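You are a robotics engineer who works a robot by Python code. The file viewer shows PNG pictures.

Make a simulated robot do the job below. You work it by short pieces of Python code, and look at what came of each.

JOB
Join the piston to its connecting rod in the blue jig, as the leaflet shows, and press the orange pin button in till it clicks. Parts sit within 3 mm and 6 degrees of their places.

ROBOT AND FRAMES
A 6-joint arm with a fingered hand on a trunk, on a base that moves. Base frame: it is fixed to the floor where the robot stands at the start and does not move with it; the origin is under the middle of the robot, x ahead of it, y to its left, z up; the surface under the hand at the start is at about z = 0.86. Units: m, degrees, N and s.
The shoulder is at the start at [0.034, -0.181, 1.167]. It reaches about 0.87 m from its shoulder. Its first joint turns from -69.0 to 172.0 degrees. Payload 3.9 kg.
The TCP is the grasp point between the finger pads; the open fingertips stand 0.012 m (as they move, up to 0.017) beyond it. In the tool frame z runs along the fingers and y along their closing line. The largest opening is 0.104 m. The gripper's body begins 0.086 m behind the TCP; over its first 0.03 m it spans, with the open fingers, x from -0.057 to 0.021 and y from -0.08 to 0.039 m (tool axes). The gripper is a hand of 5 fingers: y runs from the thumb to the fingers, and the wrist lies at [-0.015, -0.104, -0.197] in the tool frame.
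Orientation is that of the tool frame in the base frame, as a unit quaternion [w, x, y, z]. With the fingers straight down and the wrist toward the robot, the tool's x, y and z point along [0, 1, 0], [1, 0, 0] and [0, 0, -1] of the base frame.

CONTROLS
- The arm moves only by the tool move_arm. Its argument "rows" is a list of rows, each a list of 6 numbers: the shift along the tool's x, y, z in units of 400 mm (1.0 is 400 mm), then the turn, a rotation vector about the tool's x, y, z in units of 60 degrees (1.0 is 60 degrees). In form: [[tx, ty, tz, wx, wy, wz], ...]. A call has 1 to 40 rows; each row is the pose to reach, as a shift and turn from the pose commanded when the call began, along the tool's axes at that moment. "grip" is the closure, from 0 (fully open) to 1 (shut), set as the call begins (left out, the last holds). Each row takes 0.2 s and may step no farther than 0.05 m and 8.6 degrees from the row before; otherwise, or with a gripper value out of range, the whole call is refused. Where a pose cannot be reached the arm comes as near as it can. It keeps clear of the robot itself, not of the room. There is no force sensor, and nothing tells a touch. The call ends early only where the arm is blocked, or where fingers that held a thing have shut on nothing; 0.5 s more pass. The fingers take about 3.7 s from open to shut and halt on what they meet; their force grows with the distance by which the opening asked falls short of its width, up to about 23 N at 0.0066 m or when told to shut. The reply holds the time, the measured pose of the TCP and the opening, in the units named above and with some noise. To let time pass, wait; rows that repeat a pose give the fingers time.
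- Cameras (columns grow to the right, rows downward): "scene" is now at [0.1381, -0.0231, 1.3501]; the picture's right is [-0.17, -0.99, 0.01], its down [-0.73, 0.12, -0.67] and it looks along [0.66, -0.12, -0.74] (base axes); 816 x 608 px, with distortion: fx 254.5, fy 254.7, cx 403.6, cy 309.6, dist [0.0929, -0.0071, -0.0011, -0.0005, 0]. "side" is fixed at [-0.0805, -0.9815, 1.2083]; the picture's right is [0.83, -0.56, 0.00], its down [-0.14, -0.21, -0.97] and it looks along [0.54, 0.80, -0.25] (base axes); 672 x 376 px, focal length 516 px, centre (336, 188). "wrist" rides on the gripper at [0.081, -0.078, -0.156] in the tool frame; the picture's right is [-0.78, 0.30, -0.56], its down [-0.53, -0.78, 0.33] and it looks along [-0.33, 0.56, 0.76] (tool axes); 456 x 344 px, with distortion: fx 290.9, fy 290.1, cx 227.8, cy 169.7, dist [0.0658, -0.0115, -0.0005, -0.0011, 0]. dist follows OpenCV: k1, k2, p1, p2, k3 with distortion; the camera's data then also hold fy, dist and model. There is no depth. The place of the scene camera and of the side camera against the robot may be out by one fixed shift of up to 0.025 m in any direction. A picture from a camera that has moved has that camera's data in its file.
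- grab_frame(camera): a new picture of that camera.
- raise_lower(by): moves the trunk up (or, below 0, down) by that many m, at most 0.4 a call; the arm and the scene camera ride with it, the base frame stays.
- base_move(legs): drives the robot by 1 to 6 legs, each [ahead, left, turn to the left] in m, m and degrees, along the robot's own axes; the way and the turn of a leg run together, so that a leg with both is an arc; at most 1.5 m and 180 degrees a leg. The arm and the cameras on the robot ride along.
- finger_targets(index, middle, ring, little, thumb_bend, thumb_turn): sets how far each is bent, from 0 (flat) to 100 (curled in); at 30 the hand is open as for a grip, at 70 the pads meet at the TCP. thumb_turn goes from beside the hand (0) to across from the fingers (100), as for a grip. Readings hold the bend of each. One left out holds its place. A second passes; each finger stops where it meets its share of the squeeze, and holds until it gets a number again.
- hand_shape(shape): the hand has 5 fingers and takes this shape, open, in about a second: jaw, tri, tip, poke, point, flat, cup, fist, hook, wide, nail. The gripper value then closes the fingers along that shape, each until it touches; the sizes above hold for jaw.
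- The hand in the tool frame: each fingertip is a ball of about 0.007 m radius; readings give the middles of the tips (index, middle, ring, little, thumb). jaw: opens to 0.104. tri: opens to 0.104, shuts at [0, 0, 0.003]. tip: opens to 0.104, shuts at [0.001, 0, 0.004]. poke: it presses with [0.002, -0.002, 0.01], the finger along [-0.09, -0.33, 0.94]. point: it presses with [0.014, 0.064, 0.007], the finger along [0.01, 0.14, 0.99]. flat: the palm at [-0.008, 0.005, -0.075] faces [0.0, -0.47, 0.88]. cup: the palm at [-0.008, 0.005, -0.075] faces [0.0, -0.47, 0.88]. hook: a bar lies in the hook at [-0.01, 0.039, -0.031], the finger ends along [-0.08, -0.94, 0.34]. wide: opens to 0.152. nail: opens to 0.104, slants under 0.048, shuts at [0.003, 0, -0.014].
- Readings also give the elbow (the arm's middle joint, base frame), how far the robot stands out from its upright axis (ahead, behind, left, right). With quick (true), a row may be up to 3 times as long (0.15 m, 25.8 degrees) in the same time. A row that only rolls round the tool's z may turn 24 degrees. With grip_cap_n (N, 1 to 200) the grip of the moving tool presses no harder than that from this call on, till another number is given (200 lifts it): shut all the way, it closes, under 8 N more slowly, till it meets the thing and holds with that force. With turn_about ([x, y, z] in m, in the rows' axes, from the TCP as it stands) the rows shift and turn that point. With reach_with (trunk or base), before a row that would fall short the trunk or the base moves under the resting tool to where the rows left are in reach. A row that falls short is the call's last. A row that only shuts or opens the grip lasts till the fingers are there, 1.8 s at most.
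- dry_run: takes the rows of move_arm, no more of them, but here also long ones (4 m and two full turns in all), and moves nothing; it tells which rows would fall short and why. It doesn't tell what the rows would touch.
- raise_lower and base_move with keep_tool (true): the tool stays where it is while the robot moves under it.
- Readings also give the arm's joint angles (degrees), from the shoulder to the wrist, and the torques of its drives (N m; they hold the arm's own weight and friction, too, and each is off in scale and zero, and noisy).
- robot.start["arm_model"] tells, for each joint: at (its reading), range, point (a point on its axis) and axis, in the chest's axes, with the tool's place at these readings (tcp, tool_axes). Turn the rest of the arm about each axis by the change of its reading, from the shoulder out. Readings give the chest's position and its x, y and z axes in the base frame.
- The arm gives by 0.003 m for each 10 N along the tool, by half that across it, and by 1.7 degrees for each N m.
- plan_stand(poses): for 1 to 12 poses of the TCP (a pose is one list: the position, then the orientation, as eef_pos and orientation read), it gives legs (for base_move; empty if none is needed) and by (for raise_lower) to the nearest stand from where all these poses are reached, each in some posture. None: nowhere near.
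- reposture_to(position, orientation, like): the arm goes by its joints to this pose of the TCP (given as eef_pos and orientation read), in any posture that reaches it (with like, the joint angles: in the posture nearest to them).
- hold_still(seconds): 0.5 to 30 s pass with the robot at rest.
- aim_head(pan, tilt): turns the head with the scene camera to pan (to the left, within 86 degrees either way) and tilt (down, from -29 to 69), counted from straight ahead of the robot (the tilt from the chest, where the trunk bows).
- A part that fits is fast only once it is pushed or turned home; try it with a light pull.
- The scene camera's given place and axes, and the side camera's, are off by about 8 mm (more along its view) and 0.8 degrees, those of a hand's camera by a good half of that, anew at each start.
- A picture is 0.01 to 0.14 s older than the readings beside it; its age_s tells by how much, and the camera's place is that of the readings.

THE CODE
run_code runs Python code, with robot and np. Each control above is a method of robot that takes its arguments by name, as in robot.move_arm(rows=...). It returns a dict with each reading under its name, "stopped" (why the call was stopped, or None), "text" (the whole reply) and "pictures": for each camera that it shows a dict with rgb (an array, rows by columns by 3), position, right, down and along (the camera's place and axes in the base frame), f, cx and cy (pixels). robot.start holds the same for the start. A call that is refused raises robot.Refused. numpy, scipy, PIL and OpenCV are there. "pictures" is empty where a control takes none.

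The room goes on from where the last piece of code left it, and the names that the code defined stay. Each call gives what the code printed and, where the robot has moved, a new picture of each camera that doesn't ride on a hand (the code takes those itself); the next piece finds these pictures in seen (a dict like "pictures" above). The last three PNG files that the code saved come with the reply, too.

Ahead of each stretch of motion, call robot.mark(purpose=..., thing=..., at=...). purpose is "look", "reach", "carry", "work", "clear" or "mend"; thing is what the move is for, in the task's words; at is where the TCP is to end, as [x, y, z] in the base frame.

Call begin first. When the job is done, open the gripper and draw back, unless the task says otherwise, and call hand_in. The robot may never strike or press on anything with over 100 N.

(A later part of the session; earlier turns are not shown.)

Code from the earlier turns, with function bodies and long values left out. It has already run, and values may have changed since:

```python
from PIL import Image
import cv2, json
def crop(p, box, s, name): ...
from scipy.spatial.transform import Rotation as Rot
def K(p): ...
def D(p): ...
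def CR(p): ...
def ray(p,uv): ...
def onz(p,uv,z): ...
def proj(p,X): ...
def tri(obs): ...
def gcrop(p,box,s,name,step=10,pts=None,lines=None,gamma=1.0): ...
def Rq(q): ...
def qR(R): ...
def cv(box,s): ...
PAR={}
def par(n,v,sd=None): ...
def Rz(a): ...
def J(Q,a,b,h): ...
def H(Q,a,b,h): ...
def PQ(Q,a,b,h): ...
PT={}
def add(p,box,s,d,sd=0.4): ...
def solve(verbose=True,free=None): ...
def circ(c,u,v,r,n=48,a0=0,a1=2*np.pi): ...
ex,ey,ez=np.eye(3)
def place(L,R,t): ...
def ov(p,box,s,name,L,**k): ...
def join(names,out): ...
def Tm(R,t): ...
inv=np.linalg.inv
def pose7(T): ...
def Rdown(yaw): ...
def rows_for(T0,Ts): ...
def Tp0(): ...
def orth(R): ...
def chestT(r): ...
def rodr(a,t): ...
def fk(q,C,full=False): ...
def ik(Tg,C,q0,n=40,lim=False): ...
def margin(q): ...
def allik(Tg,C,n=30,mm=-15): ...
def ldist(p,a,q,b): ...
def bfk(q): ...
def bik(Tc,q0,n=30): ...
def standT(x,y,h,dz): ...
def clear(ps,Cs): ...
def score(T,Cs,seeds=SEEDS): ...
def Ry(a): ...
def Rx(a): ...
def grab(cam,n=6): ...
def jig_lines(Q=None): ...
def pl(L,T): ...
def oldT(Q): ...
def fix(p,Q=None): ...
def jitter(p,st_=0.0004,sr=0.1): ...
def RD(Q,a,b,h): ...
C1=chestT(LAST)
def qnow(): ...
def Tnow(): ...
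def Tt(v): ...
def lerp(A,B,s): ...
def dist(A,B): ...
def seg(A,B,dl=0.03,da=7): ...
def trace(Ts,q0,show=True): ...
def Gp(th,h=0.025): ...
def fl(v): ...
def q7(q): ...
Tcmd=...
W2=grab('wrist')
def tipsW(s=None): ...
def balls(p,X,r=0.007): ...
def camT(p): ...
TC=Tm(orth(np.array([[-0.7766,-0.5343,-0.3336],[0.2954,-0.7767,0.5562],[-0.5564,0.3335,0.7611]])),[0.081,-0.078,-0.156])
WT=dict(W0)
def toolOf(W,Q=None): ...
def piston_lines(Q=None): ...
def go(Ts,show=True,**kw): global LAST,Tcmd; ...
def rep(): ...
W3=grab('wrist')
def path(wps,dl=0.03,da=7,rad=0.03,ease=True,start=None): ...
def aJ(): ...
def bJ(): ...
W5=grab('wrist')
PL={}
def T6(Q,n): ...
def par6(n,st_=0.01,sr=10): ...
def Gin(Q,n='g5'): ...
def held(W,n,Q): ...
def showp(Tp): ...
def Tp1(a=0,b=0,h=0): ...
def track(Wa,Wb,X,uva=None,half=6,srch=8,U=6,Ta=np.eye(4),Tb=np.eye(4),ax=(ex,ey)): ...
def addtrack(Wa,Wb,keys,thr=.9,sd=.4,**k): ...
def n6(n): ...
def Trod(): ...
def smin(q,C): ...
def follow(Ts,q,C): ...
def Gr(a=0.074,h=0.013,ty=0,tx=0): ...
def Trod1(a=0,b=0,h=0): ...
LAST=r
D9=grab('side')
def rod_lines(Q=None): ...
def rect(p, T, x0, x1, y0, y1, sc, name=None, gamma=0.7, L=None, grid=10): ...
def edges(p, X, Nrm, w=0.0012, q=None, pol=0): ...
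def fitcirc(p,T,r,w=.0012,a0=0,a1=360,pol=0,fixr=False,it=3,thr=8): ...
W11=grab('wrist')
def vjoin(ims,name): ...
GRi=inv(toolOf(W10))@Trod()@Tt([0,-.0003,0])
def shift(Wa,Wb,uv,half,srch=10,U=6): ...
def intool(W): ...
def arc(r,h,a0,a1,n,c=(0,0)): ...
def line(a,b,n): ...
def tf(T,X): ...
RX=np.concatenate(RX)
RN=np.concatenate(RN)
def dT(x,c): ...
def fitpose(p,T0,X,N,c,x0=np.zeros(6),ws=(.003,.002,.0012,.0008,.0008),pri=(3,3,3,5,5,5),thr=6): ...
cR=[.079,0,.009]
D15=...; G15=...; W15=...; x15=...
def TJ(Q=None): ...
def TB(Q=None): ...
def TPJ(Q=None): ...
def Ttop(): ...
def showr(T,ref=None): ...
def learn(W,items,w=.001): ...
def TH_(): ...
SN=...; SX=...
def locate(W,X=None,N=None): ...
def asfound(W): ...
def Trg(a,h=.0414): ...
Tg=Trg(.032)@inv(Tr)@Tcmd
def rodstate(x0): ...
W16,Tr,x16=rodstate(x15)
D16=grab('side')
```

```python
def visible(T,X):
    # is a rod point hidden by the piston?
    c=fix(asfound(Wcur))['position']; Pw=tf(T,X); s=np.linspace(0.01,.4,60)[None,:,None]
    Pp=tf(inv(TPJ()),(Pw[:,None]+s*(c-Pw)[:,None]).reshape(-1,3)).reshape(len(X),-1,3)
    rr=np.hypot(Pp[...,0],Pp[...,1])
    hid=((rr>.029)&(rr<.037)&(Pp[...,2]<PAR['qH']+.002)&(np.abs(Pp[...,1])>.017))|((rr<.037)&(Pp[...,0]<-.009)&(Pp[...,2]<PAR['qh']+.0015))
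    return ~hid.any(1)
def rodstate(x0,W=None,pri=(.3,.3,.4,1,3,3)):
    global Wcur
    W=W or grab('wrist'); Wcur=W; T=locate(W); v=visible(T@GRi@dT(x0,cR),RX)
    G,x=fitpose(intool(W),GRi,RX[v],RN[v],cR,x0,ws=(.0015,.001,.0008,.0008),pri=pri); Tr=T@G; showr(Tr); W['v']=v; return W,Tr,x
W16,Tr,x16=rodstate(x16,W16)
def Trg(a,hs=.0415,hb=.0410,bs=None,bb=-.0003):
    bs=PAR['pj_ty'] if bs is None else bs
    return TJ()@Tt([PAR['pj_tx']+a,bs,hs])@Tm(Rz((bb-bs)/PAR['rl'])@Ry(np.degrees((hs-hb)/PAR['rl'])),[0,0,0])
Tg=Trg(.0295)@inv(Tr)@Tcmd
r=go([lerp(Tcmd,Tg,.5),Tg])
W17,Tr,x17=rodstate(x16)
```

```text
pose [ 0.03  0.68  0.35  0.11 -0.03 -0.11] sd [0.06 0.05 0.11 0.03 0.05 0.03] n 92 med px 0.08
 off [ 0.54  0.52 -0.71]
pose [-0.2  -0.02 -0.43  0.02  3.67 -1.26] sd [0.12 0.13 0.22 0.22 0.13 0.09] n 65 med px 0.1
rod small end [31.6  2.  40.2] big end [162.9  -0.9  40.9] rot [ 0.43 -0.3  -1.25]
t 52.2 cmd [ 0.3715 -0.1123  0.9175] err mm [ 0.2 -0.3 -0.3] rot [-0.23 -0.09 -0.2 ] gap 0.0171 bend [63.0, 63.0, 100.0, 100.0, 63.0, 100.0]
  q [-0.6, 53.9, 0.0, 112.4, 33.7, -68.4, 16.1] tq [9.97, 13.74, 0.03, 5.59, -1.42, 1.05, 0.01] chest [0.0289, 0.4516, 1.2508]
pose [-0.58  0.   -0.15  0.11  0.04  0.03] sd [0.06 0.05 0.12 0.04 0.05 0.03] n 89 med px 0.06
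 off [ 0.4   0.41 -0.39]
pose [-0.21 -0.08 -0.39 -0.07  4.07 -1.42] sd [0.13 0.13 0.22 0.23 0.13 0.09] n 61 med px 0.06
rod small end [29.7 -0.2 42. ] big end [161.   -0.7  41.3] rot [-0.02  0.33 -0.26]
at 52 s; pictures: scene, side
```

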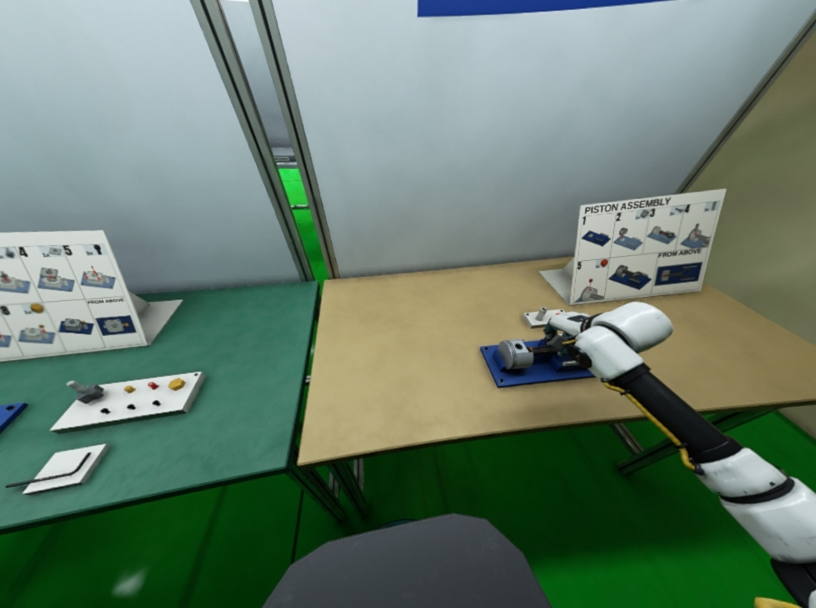

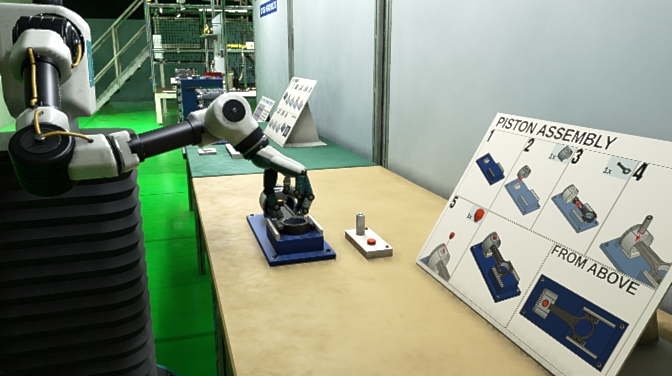

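```python
robot.mark(purpose='work',thing='connecting rod',at=fl(Tcmd[:3,3]-aJ()*.0296))
Tg=Tt(-aJ()*.006-ez*.00015)@Tcmd
r=go([lerp(Tcmd,Tg,s) for s in (.25,.6,1)])
W18,Tr,x18=rodstate(x17)
d=inv(TJ())@Tr
if d[0,3]<.0246 and np.linalg.norm(W18['T'][:3,3]-Tcmd[:3,3])<.0015:
    Tg=Tt(-aJ()*(d[0,3]-PAR['pj_tx']-.001)+bJ()*(PAR['pj_ty']-d[1,3]))@Tcmd
    r=go(path([Tg],dl=.005))
    W19,Tr,x19=rodstate(x18)
else: W19=W18
gcrop(W19,(0,0,456,344),2.5,'a.png',step=0,gamma=.7,pts=proj(fix(asfound(W19)),np.r_[SX,tf(Tr,RX[W19['v']])]))
def borepic(W,name):
    q=asfound(W); q['rgb']=grab('wrist',24)['rgb']
    rect(q,TB()@Tt([0,0,PAR['qf']+PAR['qg']]),-16,20,-12,24,22,name,gamma=.4,L=[circ([0,0,0],ex,ey,.009)],grid=5)
borepic(W19,'b.png')
```

```text
t 53.1 cmd [ 0.3732 -0.1065  0.9173] err mm [ 0.2 -0.1  0.3] rot [-0.23 -0.09 -0.2 ] gap 0.0171 bend [63.0, 63.0, 100.0, 100.0, 63.0, 100.0]
  q [0.0, 52.5, 0.0, 113.0, 32.6, -69.7, 15.8] tq [10.21, 12.79, 0.15, 5.63, -1.57, 0.96, 0.04] chest [0.029, 0.4517, 1.2508]
pose [-0.69 -0.5  -0.24  0.08  0.05 -0.03] sd [0.06 0.05 0.12 0.04 0.05 0.03] n 84 med px 0.07
 off [ 0.89  0.4  -0.04]
pose [-0.25 -0.09 -0.39  0.04  3.62 -1.54] sd [0.17 0.14 0.24 0.25 0.18 0.13] n 53 med px 0.1
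rod small end [23.6  0.5 41.6] big end [154.9  -0.4  41.9] rot [ 0.17 -0.15 -0.37]
t 54.7 cmd [ 0.3783 -0.0845  0.9173] err mm [-0.3 -0.7 -0.8] rot [-0.23 -0.09 -0.2 ] gap 0.0171 bend [64.0, 63.0, 100.0, 100.0, 63.0, 100.0]
  q [1.7, 47.2, 0.0, 115.2, 28.7, -74.3, 14.5] tq [11.06, 11.48, 0.14, 6.02, -1.53, 0.92, -0.09] chest [0.0289, 0.4519, 1.2508]
pose [-0.16 -1.11  0.82  0.06  0.   -0.12] sd [0.07 0.09 0.14 0.05 0.06 0.04] n 69 med px 0.1
 off [ 0.85  0.07 -0.51]
pose [-0.25 -0.09 -0.37 -0.23  3.47 -0.96] sd [0.27 0.19 0.29 0.34 0.49 0.27] n 28 med px 0.05
rod small end [ 1.4 -1.2 40.9] big end [132.7  -0.8  41.5] rot [-0.11 -0.26  0.16]
at 55 s; pictures: scene, side, a.png, b.png
```

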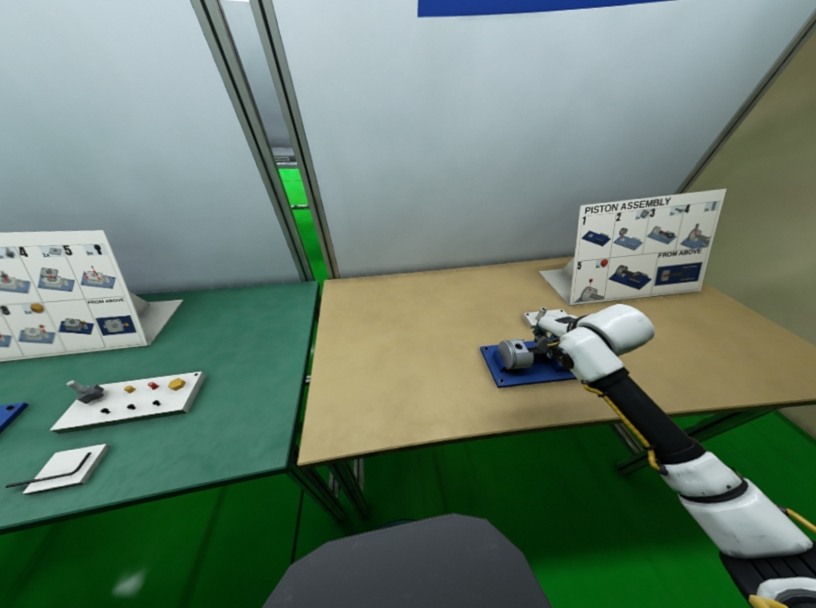

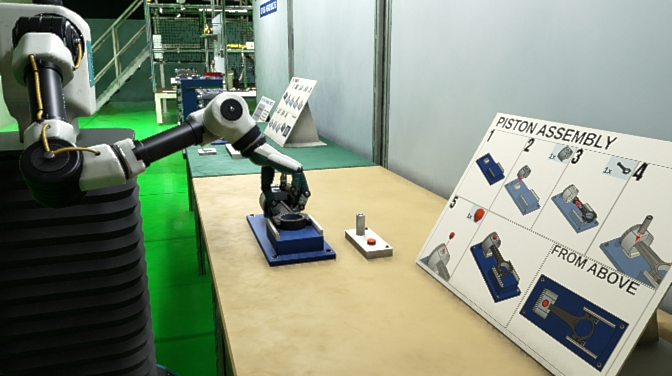

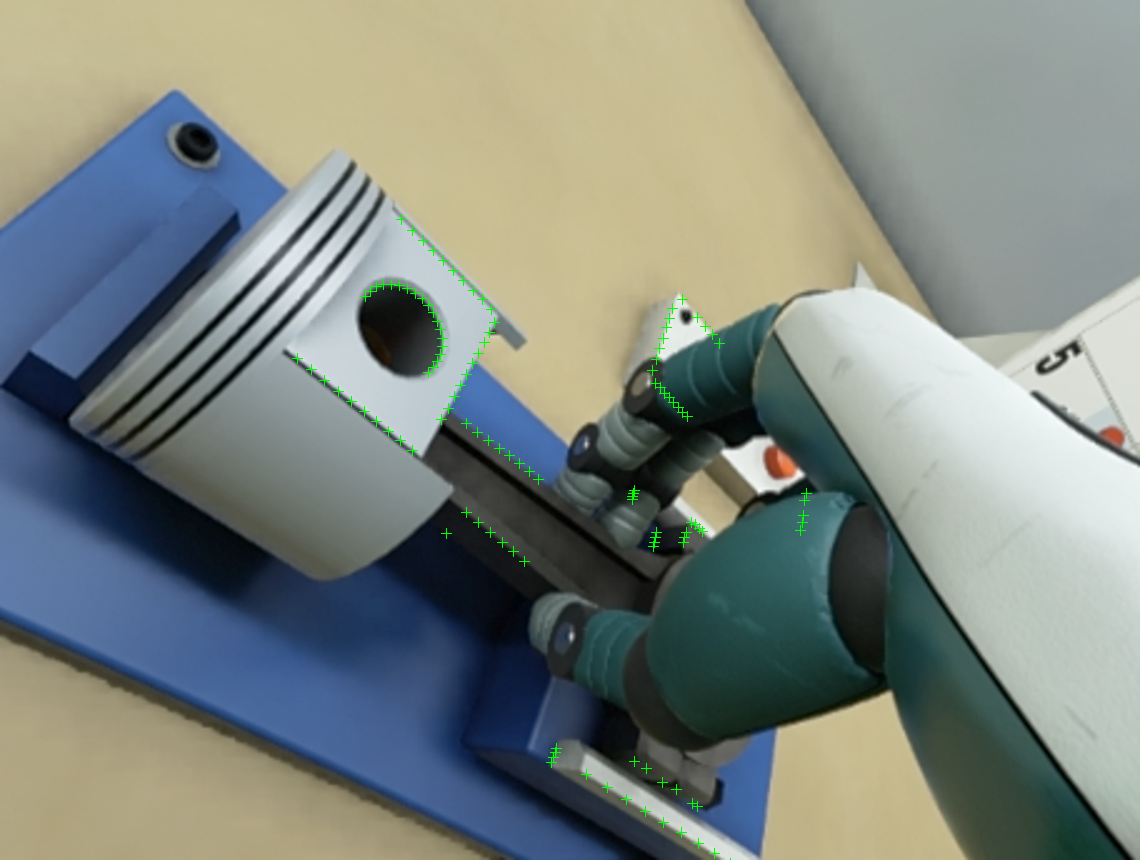

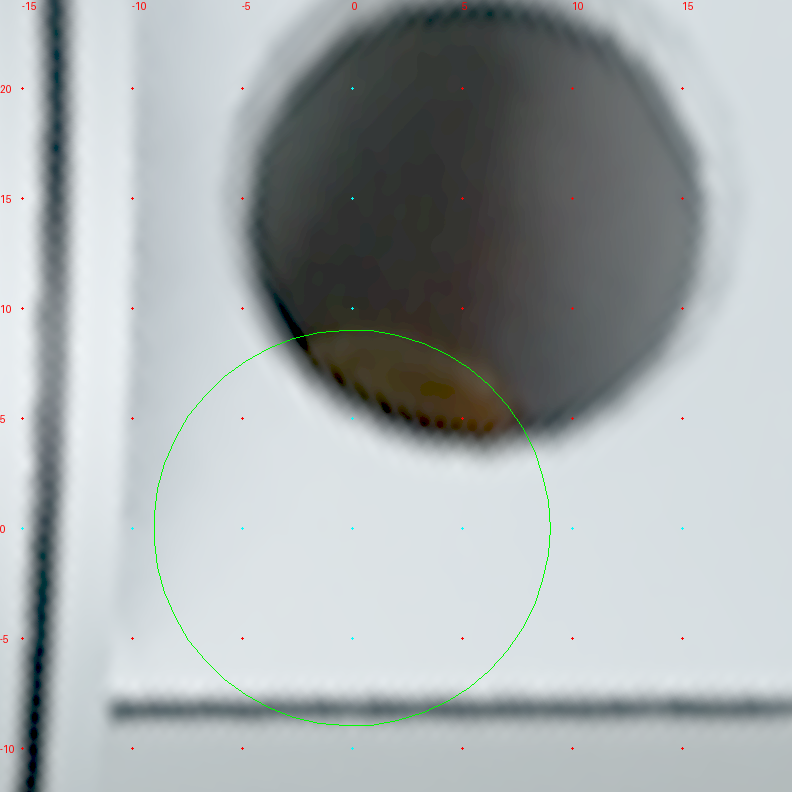

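```python
HAND=np.array([[205,232],[222,180],[250,140],[305,112],[352,108],[456,175],[456,344],[380,344],[352,282],[275,305],[245,292],[207,268]],np.int32)
def unhid(uv,poly=None): return np.array([cv2.pointPolygonTest(HAND if poly is None else poly,(float(u),float(v)),False)<0 for u,v in uv])
_loc=locate
def locate(W,X=None,N=None,poly=None):
    X=SX if X is None else X; N=SN if N is None else N
    ok=unhid(proj(fix(W),X),poly); return _loc(W,X[ok],N[ok])
W19,Tr,x19=rodstate(x18,W19)
X2,N2=learn(asfound(W19),[(TJ(),line((-29.5,-22,38),(-29.5,22,38),10)),(TJ(),line((-38.8,-22,38),(-38.8,10,38),8)),(TJ(),line((-59.3,-5,10.8),(-59.3,55,10.8),10)),(TJ(),line((-55,60.7,10.8),(-25,60.7,10.8),8)),(TJ(),line((-37.5,-25.9,38),(-31,-25.9,38),4))])
SX=np.r_[SX,X2]; SN=np.r_[SN,N2]
cs=np.array([0,.0002,0,1]); e=(inv(TB())@Tr@cs)[:3]; print('bush off bore',e*1000)
Tg=Tt(-TB()[:3,:3]@[e[0],e[1],0]-ez*.0003)@Tcmd
r=go([Tg])
W20,Tr,x20=rodstate(x19); print('bush off bore',(inv(TB())@Tr@cs)[:3]*1000)
```

```text
pose [-0.16 -1.13  0.82  0.04  0.   -0.13] sd [0.07 0.09 0.14 0.06 0.06 0.05] n 65 med px 0.09
 off [ 0.85  0.09 -0.51]
pose [-0.25 -0.09 -0.37 -0.23  3.47 -0.96] sd [0.27 0.19 0.29 0.34 0.49 0.27] n 28 med px 0.05
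rod small end [ 1.4 -1.2 41. ] big end [132.7  -0.8  41.5] rot [-0.12 -0.24  0.18]
4 -0.9 | 0 1.0 | 8 0.4 | 7 0.06 | 3 -0.33 | 
bush off bore [ 1.3085 -0.5569 20.0286]
t 55.2 cmd [ 0.3792 -0.0834  0.917 ] err mm [-0.8  0.4  0.5] rot [-0.23 -0.09 -0.2 ] gap 0.0171 bend [64.0, 63.0, 100.0, 100.0, 63.0, 100.0]
  q [1.9, 46.7, 0.0, 115.4, 28.4, -74.7, 14.4] tq [11.16, 11.45, 0.05, 6.27, -1.56, 0.9, -0.09] chest [0.0289, 0.4519, 1.2508]
pose [-1.28 -0.39 -1.    0.13  0.08 -0.09] sd [0.06 0.05 0.11 0.04 0.04 0.03] n 86 med px 0.08
 off [ 0.48  0.59 -0.28]
pose [-0.22 -0.09 -0.34 -0.34  3.41 -0.93] sd [0.27 0.19 0.3  0.35 0.53 0.29] n 26 med px 0.05
rod small end [-0.3 -1.3 40.9] big end [131.   -0.7  41.5] rot [-0.25 -0.25  0.25]
bush off bore [-0.343  -0.6126 19.9762]
at 55 s; pictures: scene, side
```

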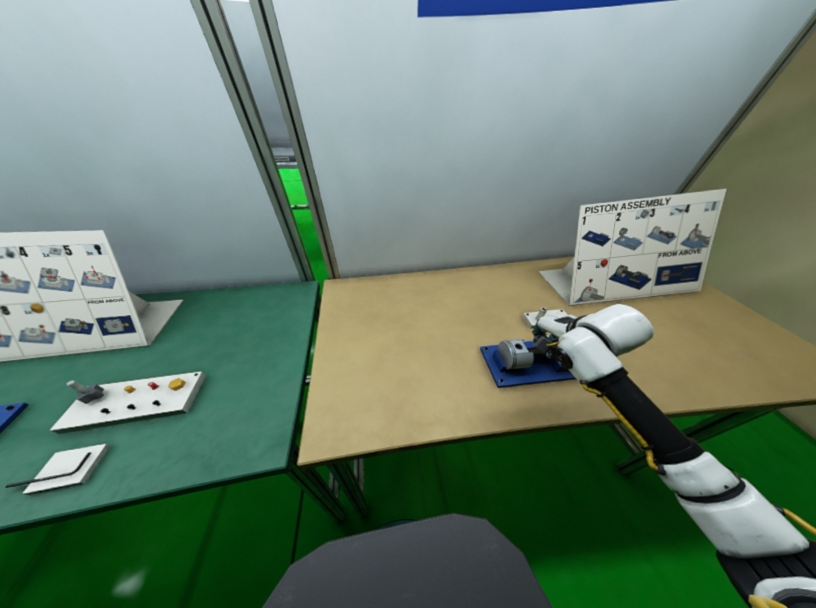

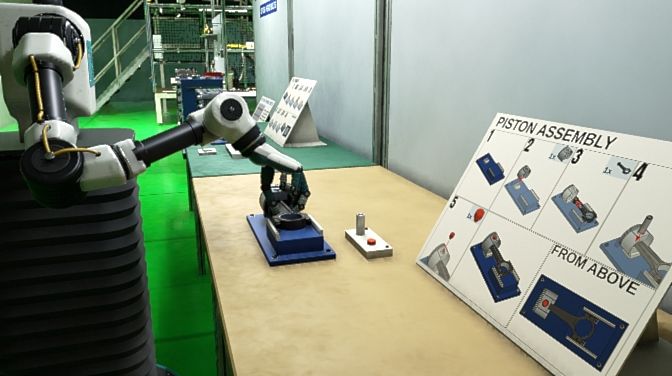

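```python
Tg=Tt(TB()[:3,:3]@[.00025,.0006,0])@Tcmd
r=go([Tg])
W21,Tr,x21=rodstate(x20); e=(inv(TB())@Tr@cs)[:3]*1000; print('bush off bore',e)
if np.hypot(*e[:2])<.6:
    robot.mark(purpose='clear',thing='connecting rod',at=fl(Tcmd[:3,3]+[0,0,.05]))
    r=go([Tcmd],grip=0.64); print(r['fingertips'])
    W22,Tr,x22=rodstate(x21,pri=(1,1,.5,.5,.5,3)); e=(inv(TB())@Tr@cs)[:3]*1000; print('bush off bore',e)
    rect(asfound(W22),TB()@Tt([0,0,.020+.016]),0,165,-50,45,7,'a.png',gamma=.55)
```

```text
t 55.5 cmd [ 0.3797 -0.0839  0.917 ] err mm [-0.8  0.5  0.7] rot [-0.23 -0.09 -0.2 ] gap 0.0171 bend [64.0, 63.0, 100.0, 100.0, 63.0, 100.0]
  q [2.0, 46.6, 0.0, 115.2, 28.4, -74.7, 14.2] tq [11.06, 11.39, 0.07, 5.81, -1.46, 0.9, -0.05] chest [0.0289, 0.4519, 1.2508]
pose [-1.2  -0.53 -1.19  0.18  0.07 -0.06] sd [0.06 0.05 0.11 0.04 0.04 0.03] n 86 med px 0.08
 off [0.45 0.65 0.02]
pose [-0.18 -0.12 -0.29 -0.33  3.29 -0.92] sd [0.28 0.19 0.3  0.36 0.53 0.29] n 27 med px 0.09
rod small end [-0.  -0.7 41. ] big end [131.3  -0.2  42. ] rot [-0.22 -0.42  0.25]
bush off bore [-0.0754 -0.086  20.0965]
t 56.9 cmd [ 0.3797 -0.0839  0.917 ] err mm [-0.3 -1.   1.6] rot [-0.07 -0.11 -0.2 ] gap 0.0383 bend [56.0, 55.0, 97.0, 97.0, 55.0, 100.0]
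  q [2.1, 46.7, 0.0, 115.0, 28.6, -74.6, 14.1] tq [8.8, 10.74, 0.09, 4.81, -1.02, 0.64, 0.01] chest [0.0288, 0.4527, 1.2512]
[[0.0093, 0.0261, 0.0044], [-0.0078, 0.0253, 0.0041], [-0.0251, -0.0071, -0.0584], [-0.0366, -0.0087, -0.0639], [0.0008, -0.0281, 0.0037]]
pose [-0.58 -1.57 -0.47  0.06  0.03 -0.12] sd [0.07 0.05 0.12 0.04 0.04 0.03] n 84 med px 0.08
 off [0.45 0.31 0.22]
pose [-0.27 -0.19 -0.6  -0.73  3.43 -0.28] sd [0.42 0.31 0.51 0.4  0.44 0.26] n 29 med px 0.09
rod small end [ 0.2 -1.7 41.1] big end [131.5   0.4  41.7] rot [-0.68 -0.27  0.9 ]
bush off bore [ 0.1754 -1.0337 20.1931]
at 57 s; pictures: scene, side, a.png
```

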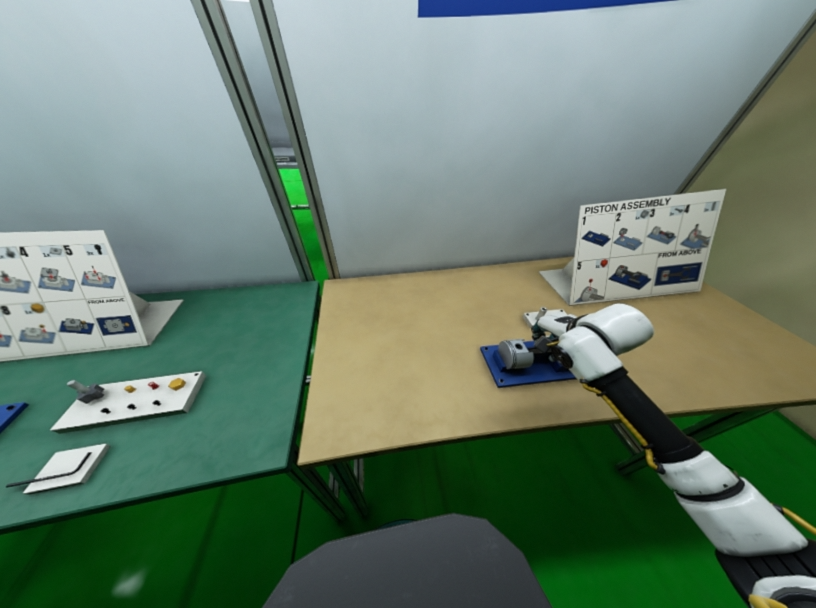

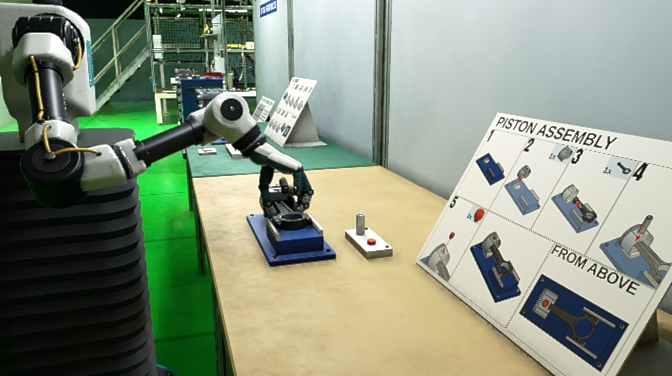

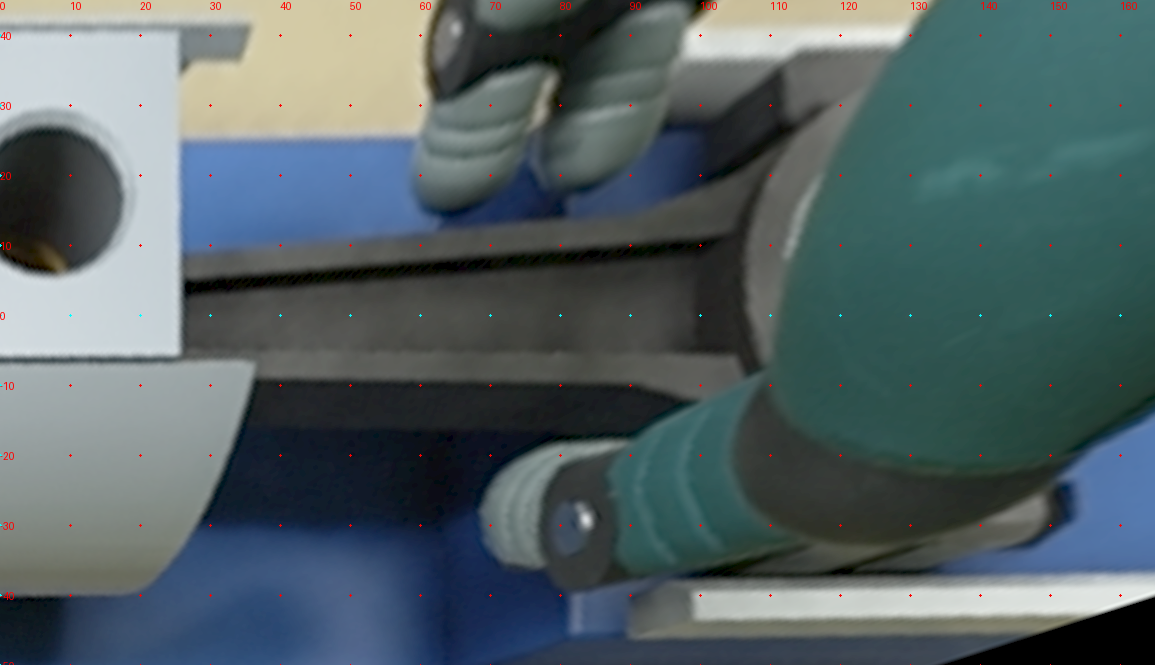

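```python
def shank(q,h=.036,a0=28,a1=55):
    T=TB()@Tt([0,0,h]); out=[]
    for s in (1,-1):
        X,N=line((a0,s*(7.3+.05*a0),0),(a1,s*(7.3+.05*a1),0),24); N=N*0+ey
        E,m=edges(q,tf(T,X+[0,.0005,0]),N@T[:3,:3].T,.0017); e=tf(inv(T),E)[m>6]*1000; c=np.polyfit(e[:,0],e[:,1],1); k=np.abs(np.polyval(c,e[:,0])-e[:,1])<.25; out.append(np.polyfit(e[k,0],e[k,1],1))
    out=np.array(out); print('centre line at bore %.2f, angle %.2f, half width at 40: %.2f'%(out[:,1].mean(),np.degrees(out[:,0].mean()),np.polyval(out[0]-out[1],40)/2))
shank(asfound(W21)); shank(asfound(W22)); shank(asfound(W22),a1=85)
ims=[]
for W in (W21,W22):
    ims.append(rect(asfound(W),TB()@Tt([0,0,PAR['qf']+PAR['qg']]),-10,18,-2,22,18,None,gamma=.4,L=[circ([0,0,0],ex,ey,.009)],grid=5))
Tpin=Tm(np.eye(3),PT['pin'](PAR))
for W in (W5,W15): fitcirc(W,Tpin,.0045,w=.0012)
def sideT(W,X):
    d=X-fix(W)['position']; d[2]=0; d/=np.linalg.norm(d); return Tm(np.stack([np.cross(d,ez),ez,-d],1),X)
for W in (W2,W3): ims.append(rect(W,sideT(W,PT['pin'](PAR)),-12,12,-18,6,18,None,gamma=.8,grid=2))
def hjoin(ims,name):
    im=Image.new('RGB',(sum(i.width for i in ims),max(i.height for i in ims))); x=0
    for i in ims: im.paste(i,(x,0)); x+=i.width
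    im.save(name)
hjoin(ims,'a.png')
ims=[rect(W,sideT(W,PT['but'](PAR)),-14,14,-14,8,18,None,gamma=.8,grid=2) for W in (W2,W3)]
ims.append(Image.fromarray(W2['rgb']).crop((205,150,305,225)).rotate(90,expand=True).resize((600,800),Image.BICUBIC))
hjoin(ims,'b.png')
```

```text
centre line at bore -0.26, angle 1.74, half width at 40: 9.58
centre line at bore -0.85, angle 2.07, half width at 40: 9.52
centre line at bore -0.93, angle 2.16, half width at 40: 9.53
circle c mm [-0.37 -0.05] r 5.26 n 72 med 0.11
circle c mm [-0.12 -0.15] r 4.95 n 72 med 0.19
at 57 s; pictures: a.png, b.png
```

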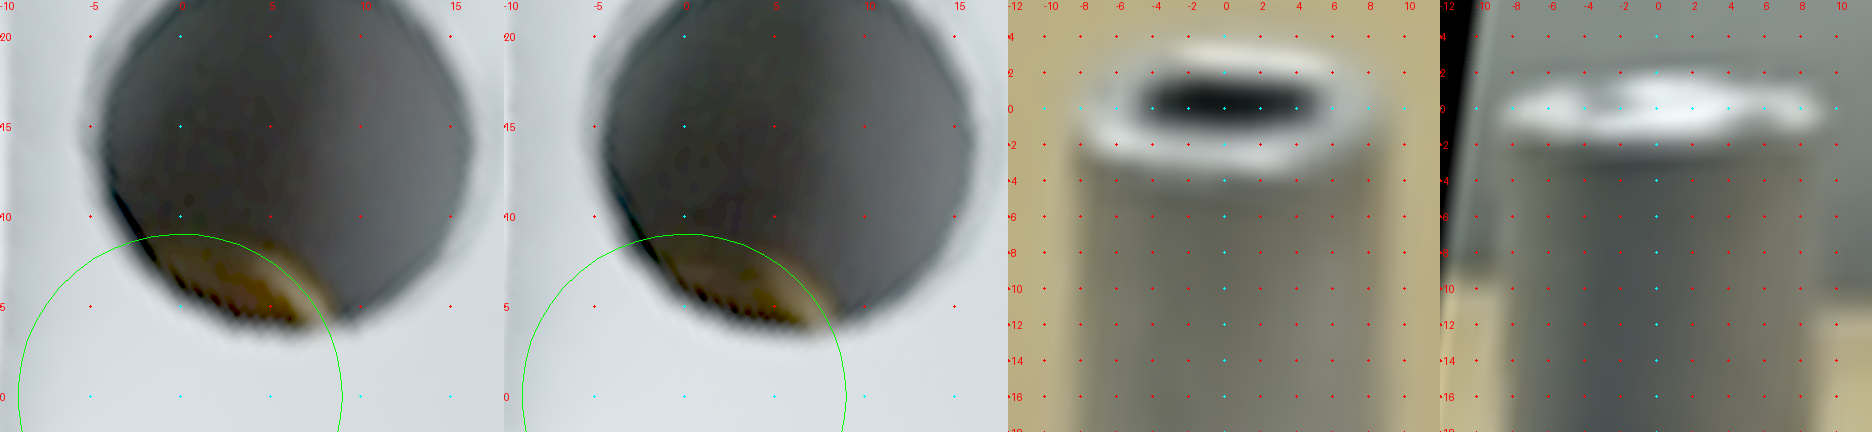

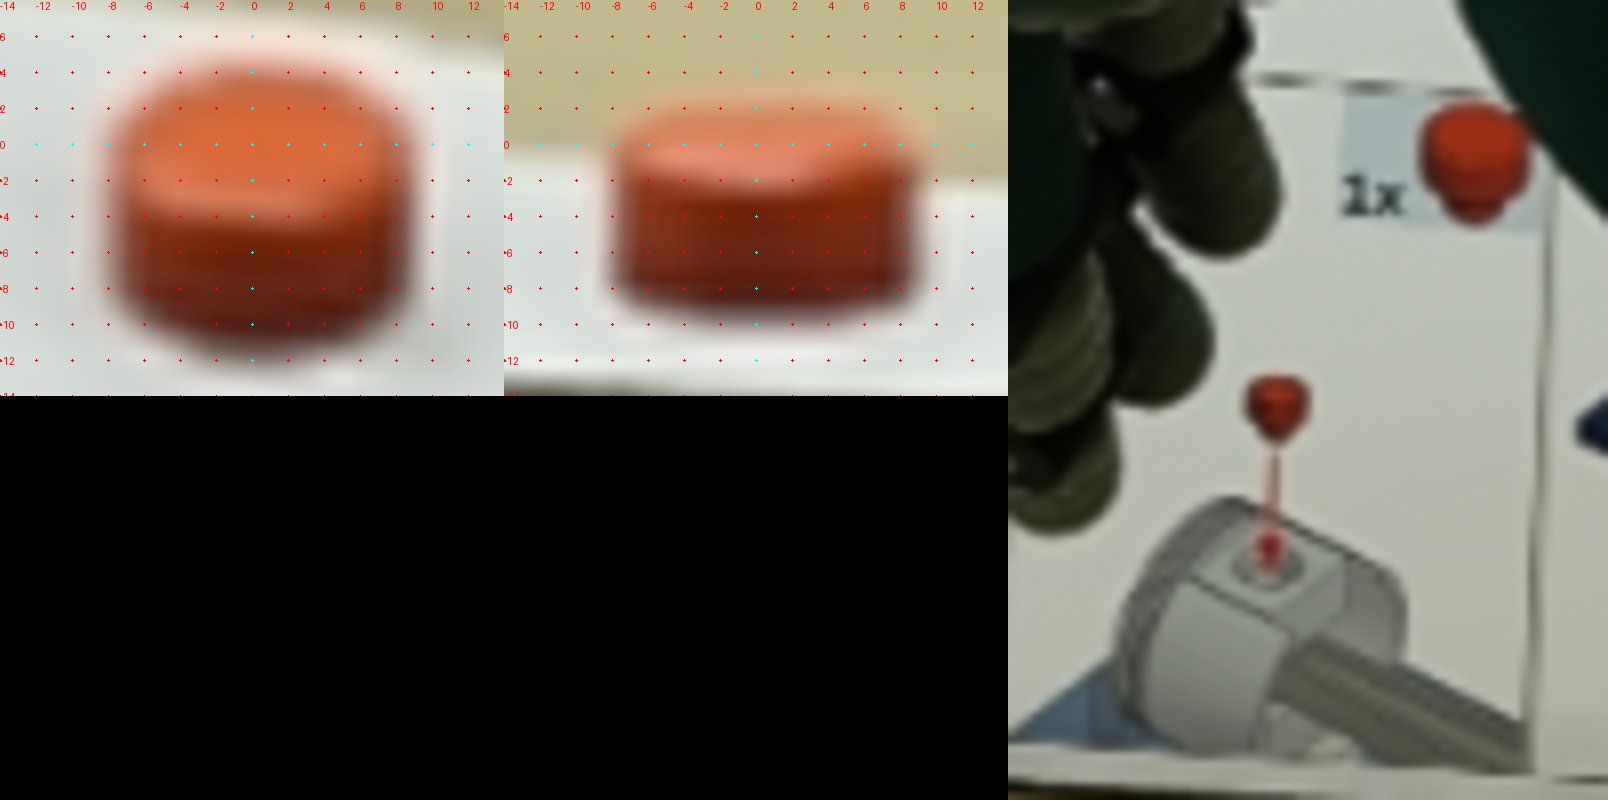

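```python
RN_=Rdown(np.radians(-20))
off=W22['T'][:3,3]-Tcmd[:3,3]
N1=Tm(RN_,PT['pin'](PAR)-off-RN_@np.array([.0005,.001,-.005]))
robot.mark(purpose='reach',thing='piston pin',at=fl(N1[:3,3]))
Ts=path([Tt([0,0,.045])@Tcmd,Tt([0,0,.05])@N1,Tt([0,0,.028])@N1],dl=.022,da=5,rad=.02)
o=follow(Ts,qnow(),C1); print(len(Ts),min(margin(x[0]) for x in o),np.array([x[2] for x in o]).round(3))
r=go(Ts)
W23=grab('wrist'); D23=grab('side'); S23=grab('scene')
ov(W23,(0,0,456,344),3,'a.png',jig_lines()[4:],step=0,gamma=.9)
```

```text
12 26.85709913960521 [-0.059 -0.052 -0.053 -0.064 -0.075 -0.084 -0.091 -0.094 -0.092 -0.086 -0.085 -0.085]
t 60.4 cmd [ 0.491  -0.1883  0.9403] err mm [ 0.9 -1.3  1.6] rot [-0.09 -0.07 -0.04] gap 0.0383 bend [56.0, 55.0, 95.0, 96.0, 55.0, 100.0]
  q [40.6, 35.0, 0.0, 69.8, 32.8, -74.8, -6.9] tq [16.01, 9.64, 0.07, 6.62, -0.52, 0.64, 0.0] chest [0.0312, 0.4522, 1.2506]
at 60 s; pictures: scene, side, a.png
```

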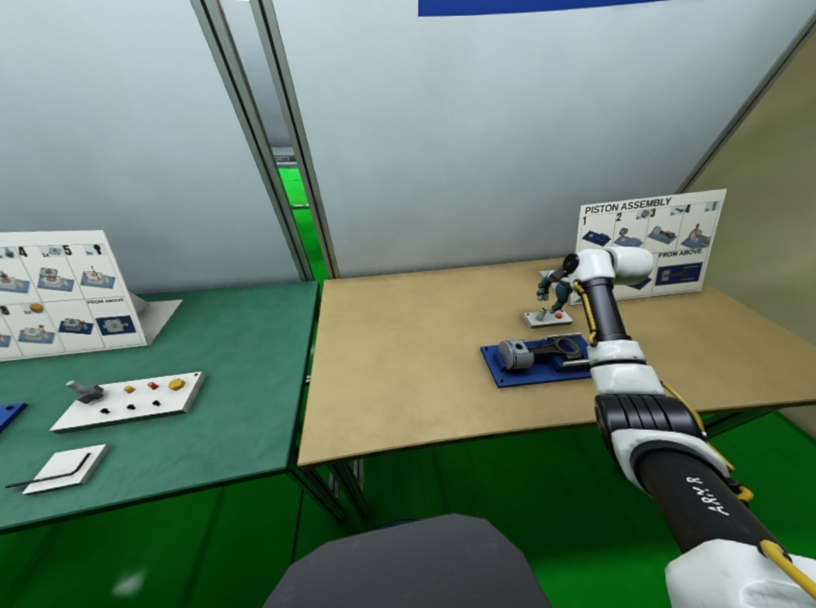

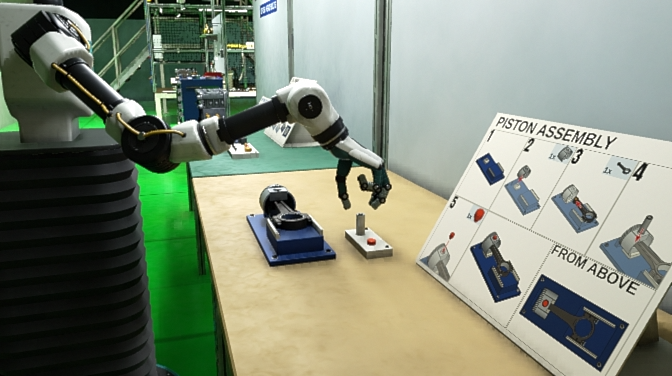

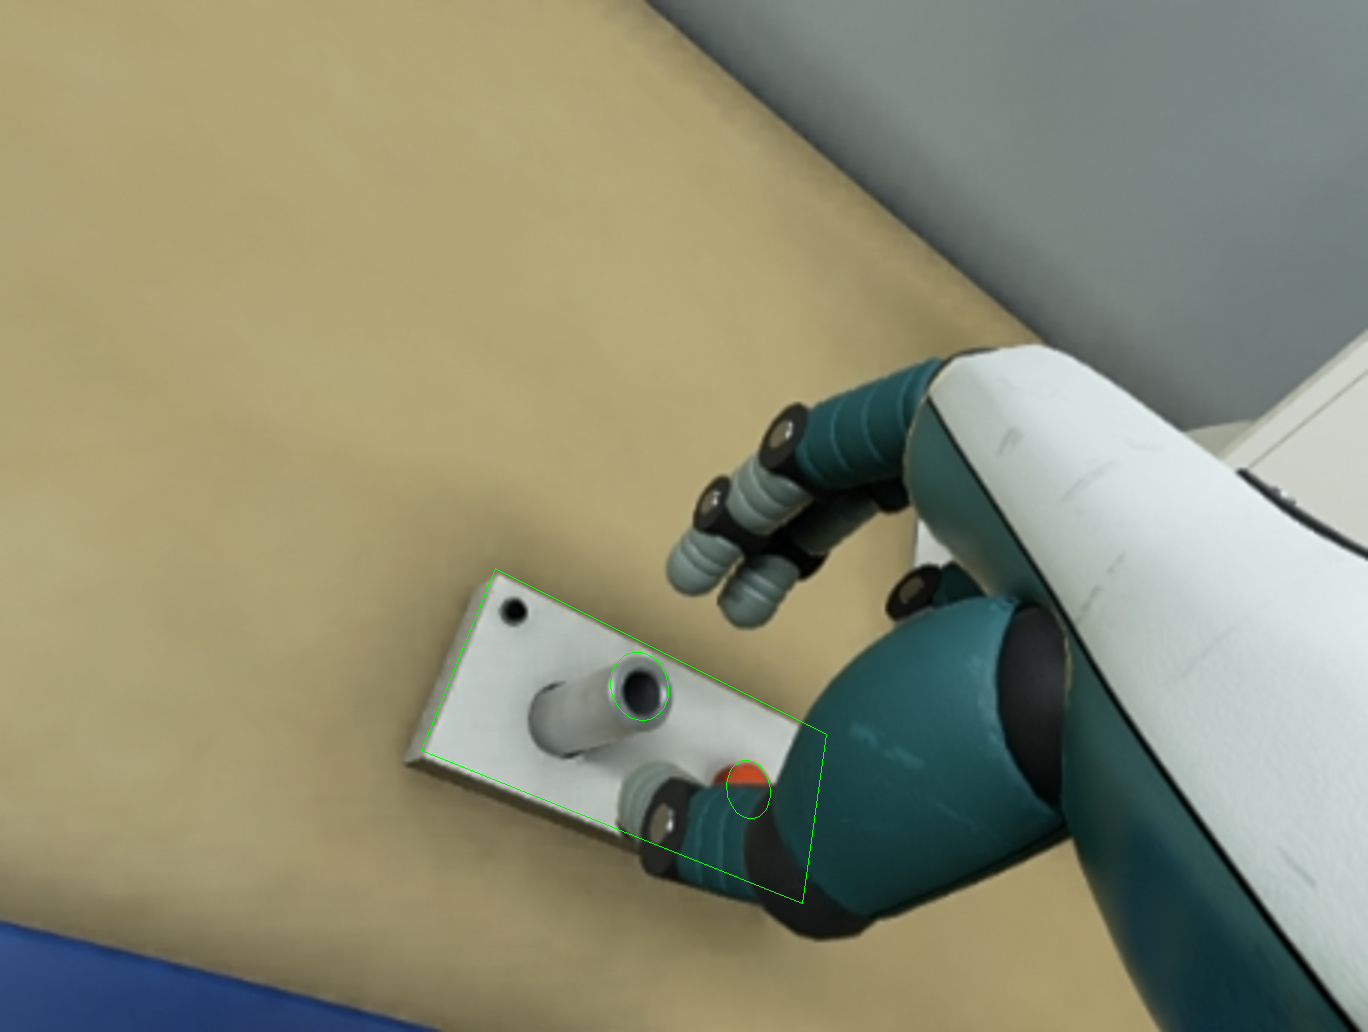

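```python
jitter(W23,.0012,.15)
add(W23,(0,0),3,dict(holdFL=(498,573),holdNL=(424,757),holdbNL=(403,763),hboltFL=(515,611),pin=(642,692)),.5)
solve(False,free=n6(W23['id'])); W23['T']=toolOf(W23); off=W23['T'][:3,3]-Tcmd[:3,3]; print('off',off)
Xp,_,_=fitcirc(W23,Tpin,.005,w=.001); fitcirc(W23,Tpin@Tt([0,0,-.0008]),.0086,w=.0008,a0=-130,a1=30)
HX,HN=learn(W23,[(TH_(),line((-58,25.8,14.9),(-15,25.8,14.9),14)),(TH_(),line((15,25.8,14.9),(40,25.8,14.9),8)),(TH_(),line((-58,-25.8,14.9),(-5,-25.8,14.9),14)),(TH_(),line((-61.9,-22,14.9),(-61.9,22,14.9),14)),(TH_(),arc(3.3,16,0,330,12,(-53.8,17.7))),(TJ(),line((60,60.7,10.8),(130,60.7,10.8),10))])
N1=Tm(RN_,Xp-off-RN_@np.array([.0006,.001,-.005]))
r=go(path([N1],dl=.009))
W24=grab('wrist'); D24=grab('side'); T=locate(W24,HX,HN)
Xp2,_,_=fitcirc(asfound(W24),Tt(Xp),.005,w=.001); print('pin top in tool',tf(inv(T),Xp2)*1000)
gcrop(W24,(150,150,310,300),5,'/tmp/a.jpg',step=0); gcrop(D24,(330,190,400,260),10,'/tmp/b.jpg',step=0,gamma=.7,lines=[proj(fix(D24),l) for l in balls(D24,tf(T,np.array(LAST['fingertips']))[[0,1,4]])]); join(['/tmp/a.jpg','/tmp/b.jpg'],'a.png')
```

```text
off [ 0.0004 -0.0002 -0.0006]
circle c mm [-0.4   0.14] r 5.31 n 72 med 0.04
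circle c mm [-0.2  -0.34] r 8.76 n 72 med 0.06
14 -0.04 | 8 -0.33 | 14 -0.42 | 14 -0.08 | 8 0.56 | 0 1.0 | 
t 61.9 cmd [ 0.4906 -0.1877  0.9131] err mm [ 0.8 -0.1 -0.4] rot [-0.09 -0.07 -0.04] gap 0.0383 bend [56.0, 55.0, 95.0, 96.0, 55.0, 100.0]
  q [38.9, 34.0, 0.0, 67.8, 32.5, -71.3, -7.7] tq [15.93, 9.54, 0.09, 6.34, -0.57, 0.81, -0.04] chest [0.0312, 0.4522, 1.2506]
pose [-0.41 -0.84  0.23  0.01  0.02  0.02] sd [0.13 0.19 0.43 0.15 0.15 0.12] n 40 med px 0.06
 off [ 0.64  0.83 -0.2 ]
circle c mm [ 0.2  -0.22] r 5.35 n 71 med 0.09
pin top in tool [-0.5685  1.4207 -4.6246]
at 62 s; pictures: scene, side, a.png
```

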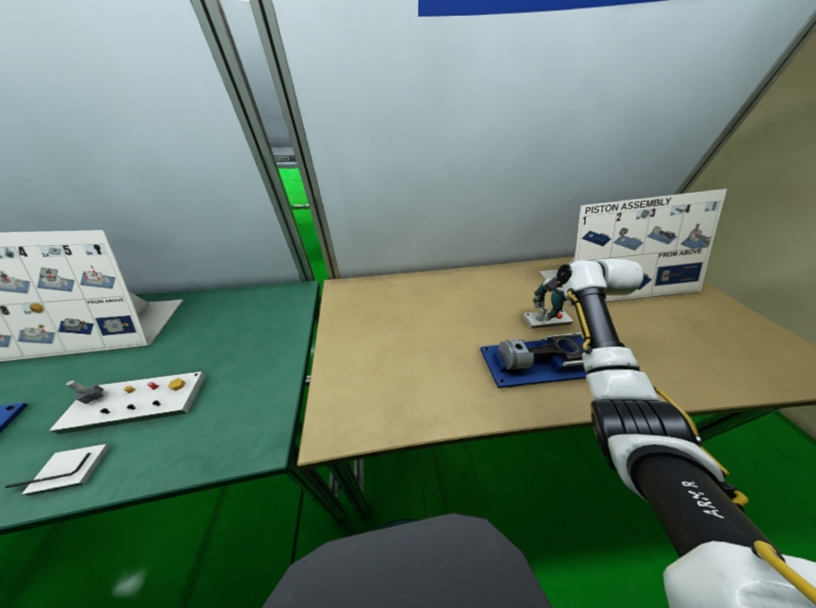

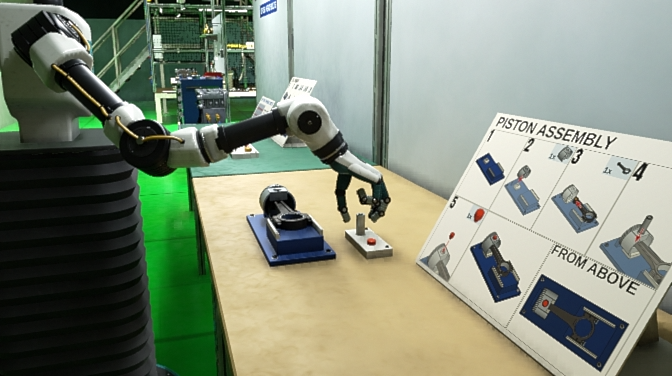

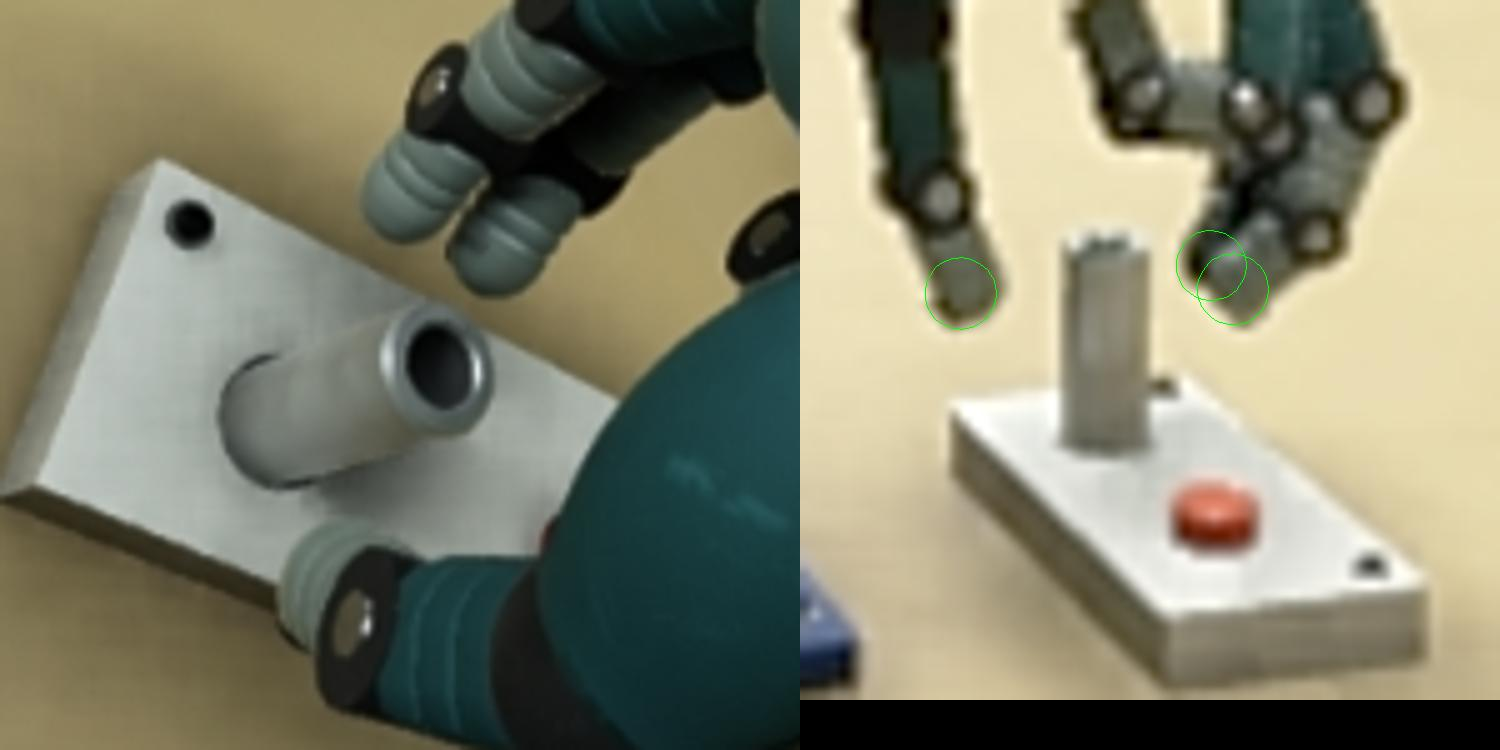

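```python
r=go([Tcmd@Tt([-.0008,0,0])],grip=1.0,grip_cap_n=10); print(r['fingertips'])
W25=grab('wrist'); D25=grab('side'); T=locate(W25,HX,HN)
Xp3,_,_=fitcirc(asfound(W25),Tt(Xp),.0053,w=.001); print('pin top in tool',tf(inv(T),Xp3)*1000)
gcrop(W25,(150,150,310,300),5,'/tmp/a.jpg',step=0); gcrop(D25,(330,190,400,260),10,'/tmp/b.jpg',step=0,gamma=.7); join(['/tmp/a.jpg','/tmp/b.jpg'],'a.png')
```

```text
t 63.8 cmd [ 0.4903 -0.1885  0.9131] err mm [ 0.3 -0.5 -0.3] rot [-0.09 -0.07 -0.04] gap 0.0106 bend [66.0, 69.0, 98.0, 99.0, 64.0, 100.0]
  q [39.0, 34.1, 0.0, 67.5, 32.6, -71.1, -7.9] tq [15.95, 9.07, 0.07, 6.71, -0.58, 0.68, 0.02] chest [0.0312, 0.4521, 1.2506]
[[0.0085, 0.0131, 0.004], [-0.0091, 0.0075, 0.0036], [-0.0248, -0.0079, -0.0594], [-0.0356, -0.0076, -0.0643], [0.0006, -0.0146, 0.003]]
pose [ 1.24 -1.89  0.17  0.01  0.02  0.06] sd [0.12 0.19 0.42 0.15 0.15 0.12] n 44 med px 0.07
 off [ 0.54  0.35 -0.39]
circle c mm [-0.64  1.87] r 5.45 n 72 med 0.06
pin top in tool [ 2.3928 -0.1493 -4.8179]
at 64 s; pictures: scene, side, a.png
```

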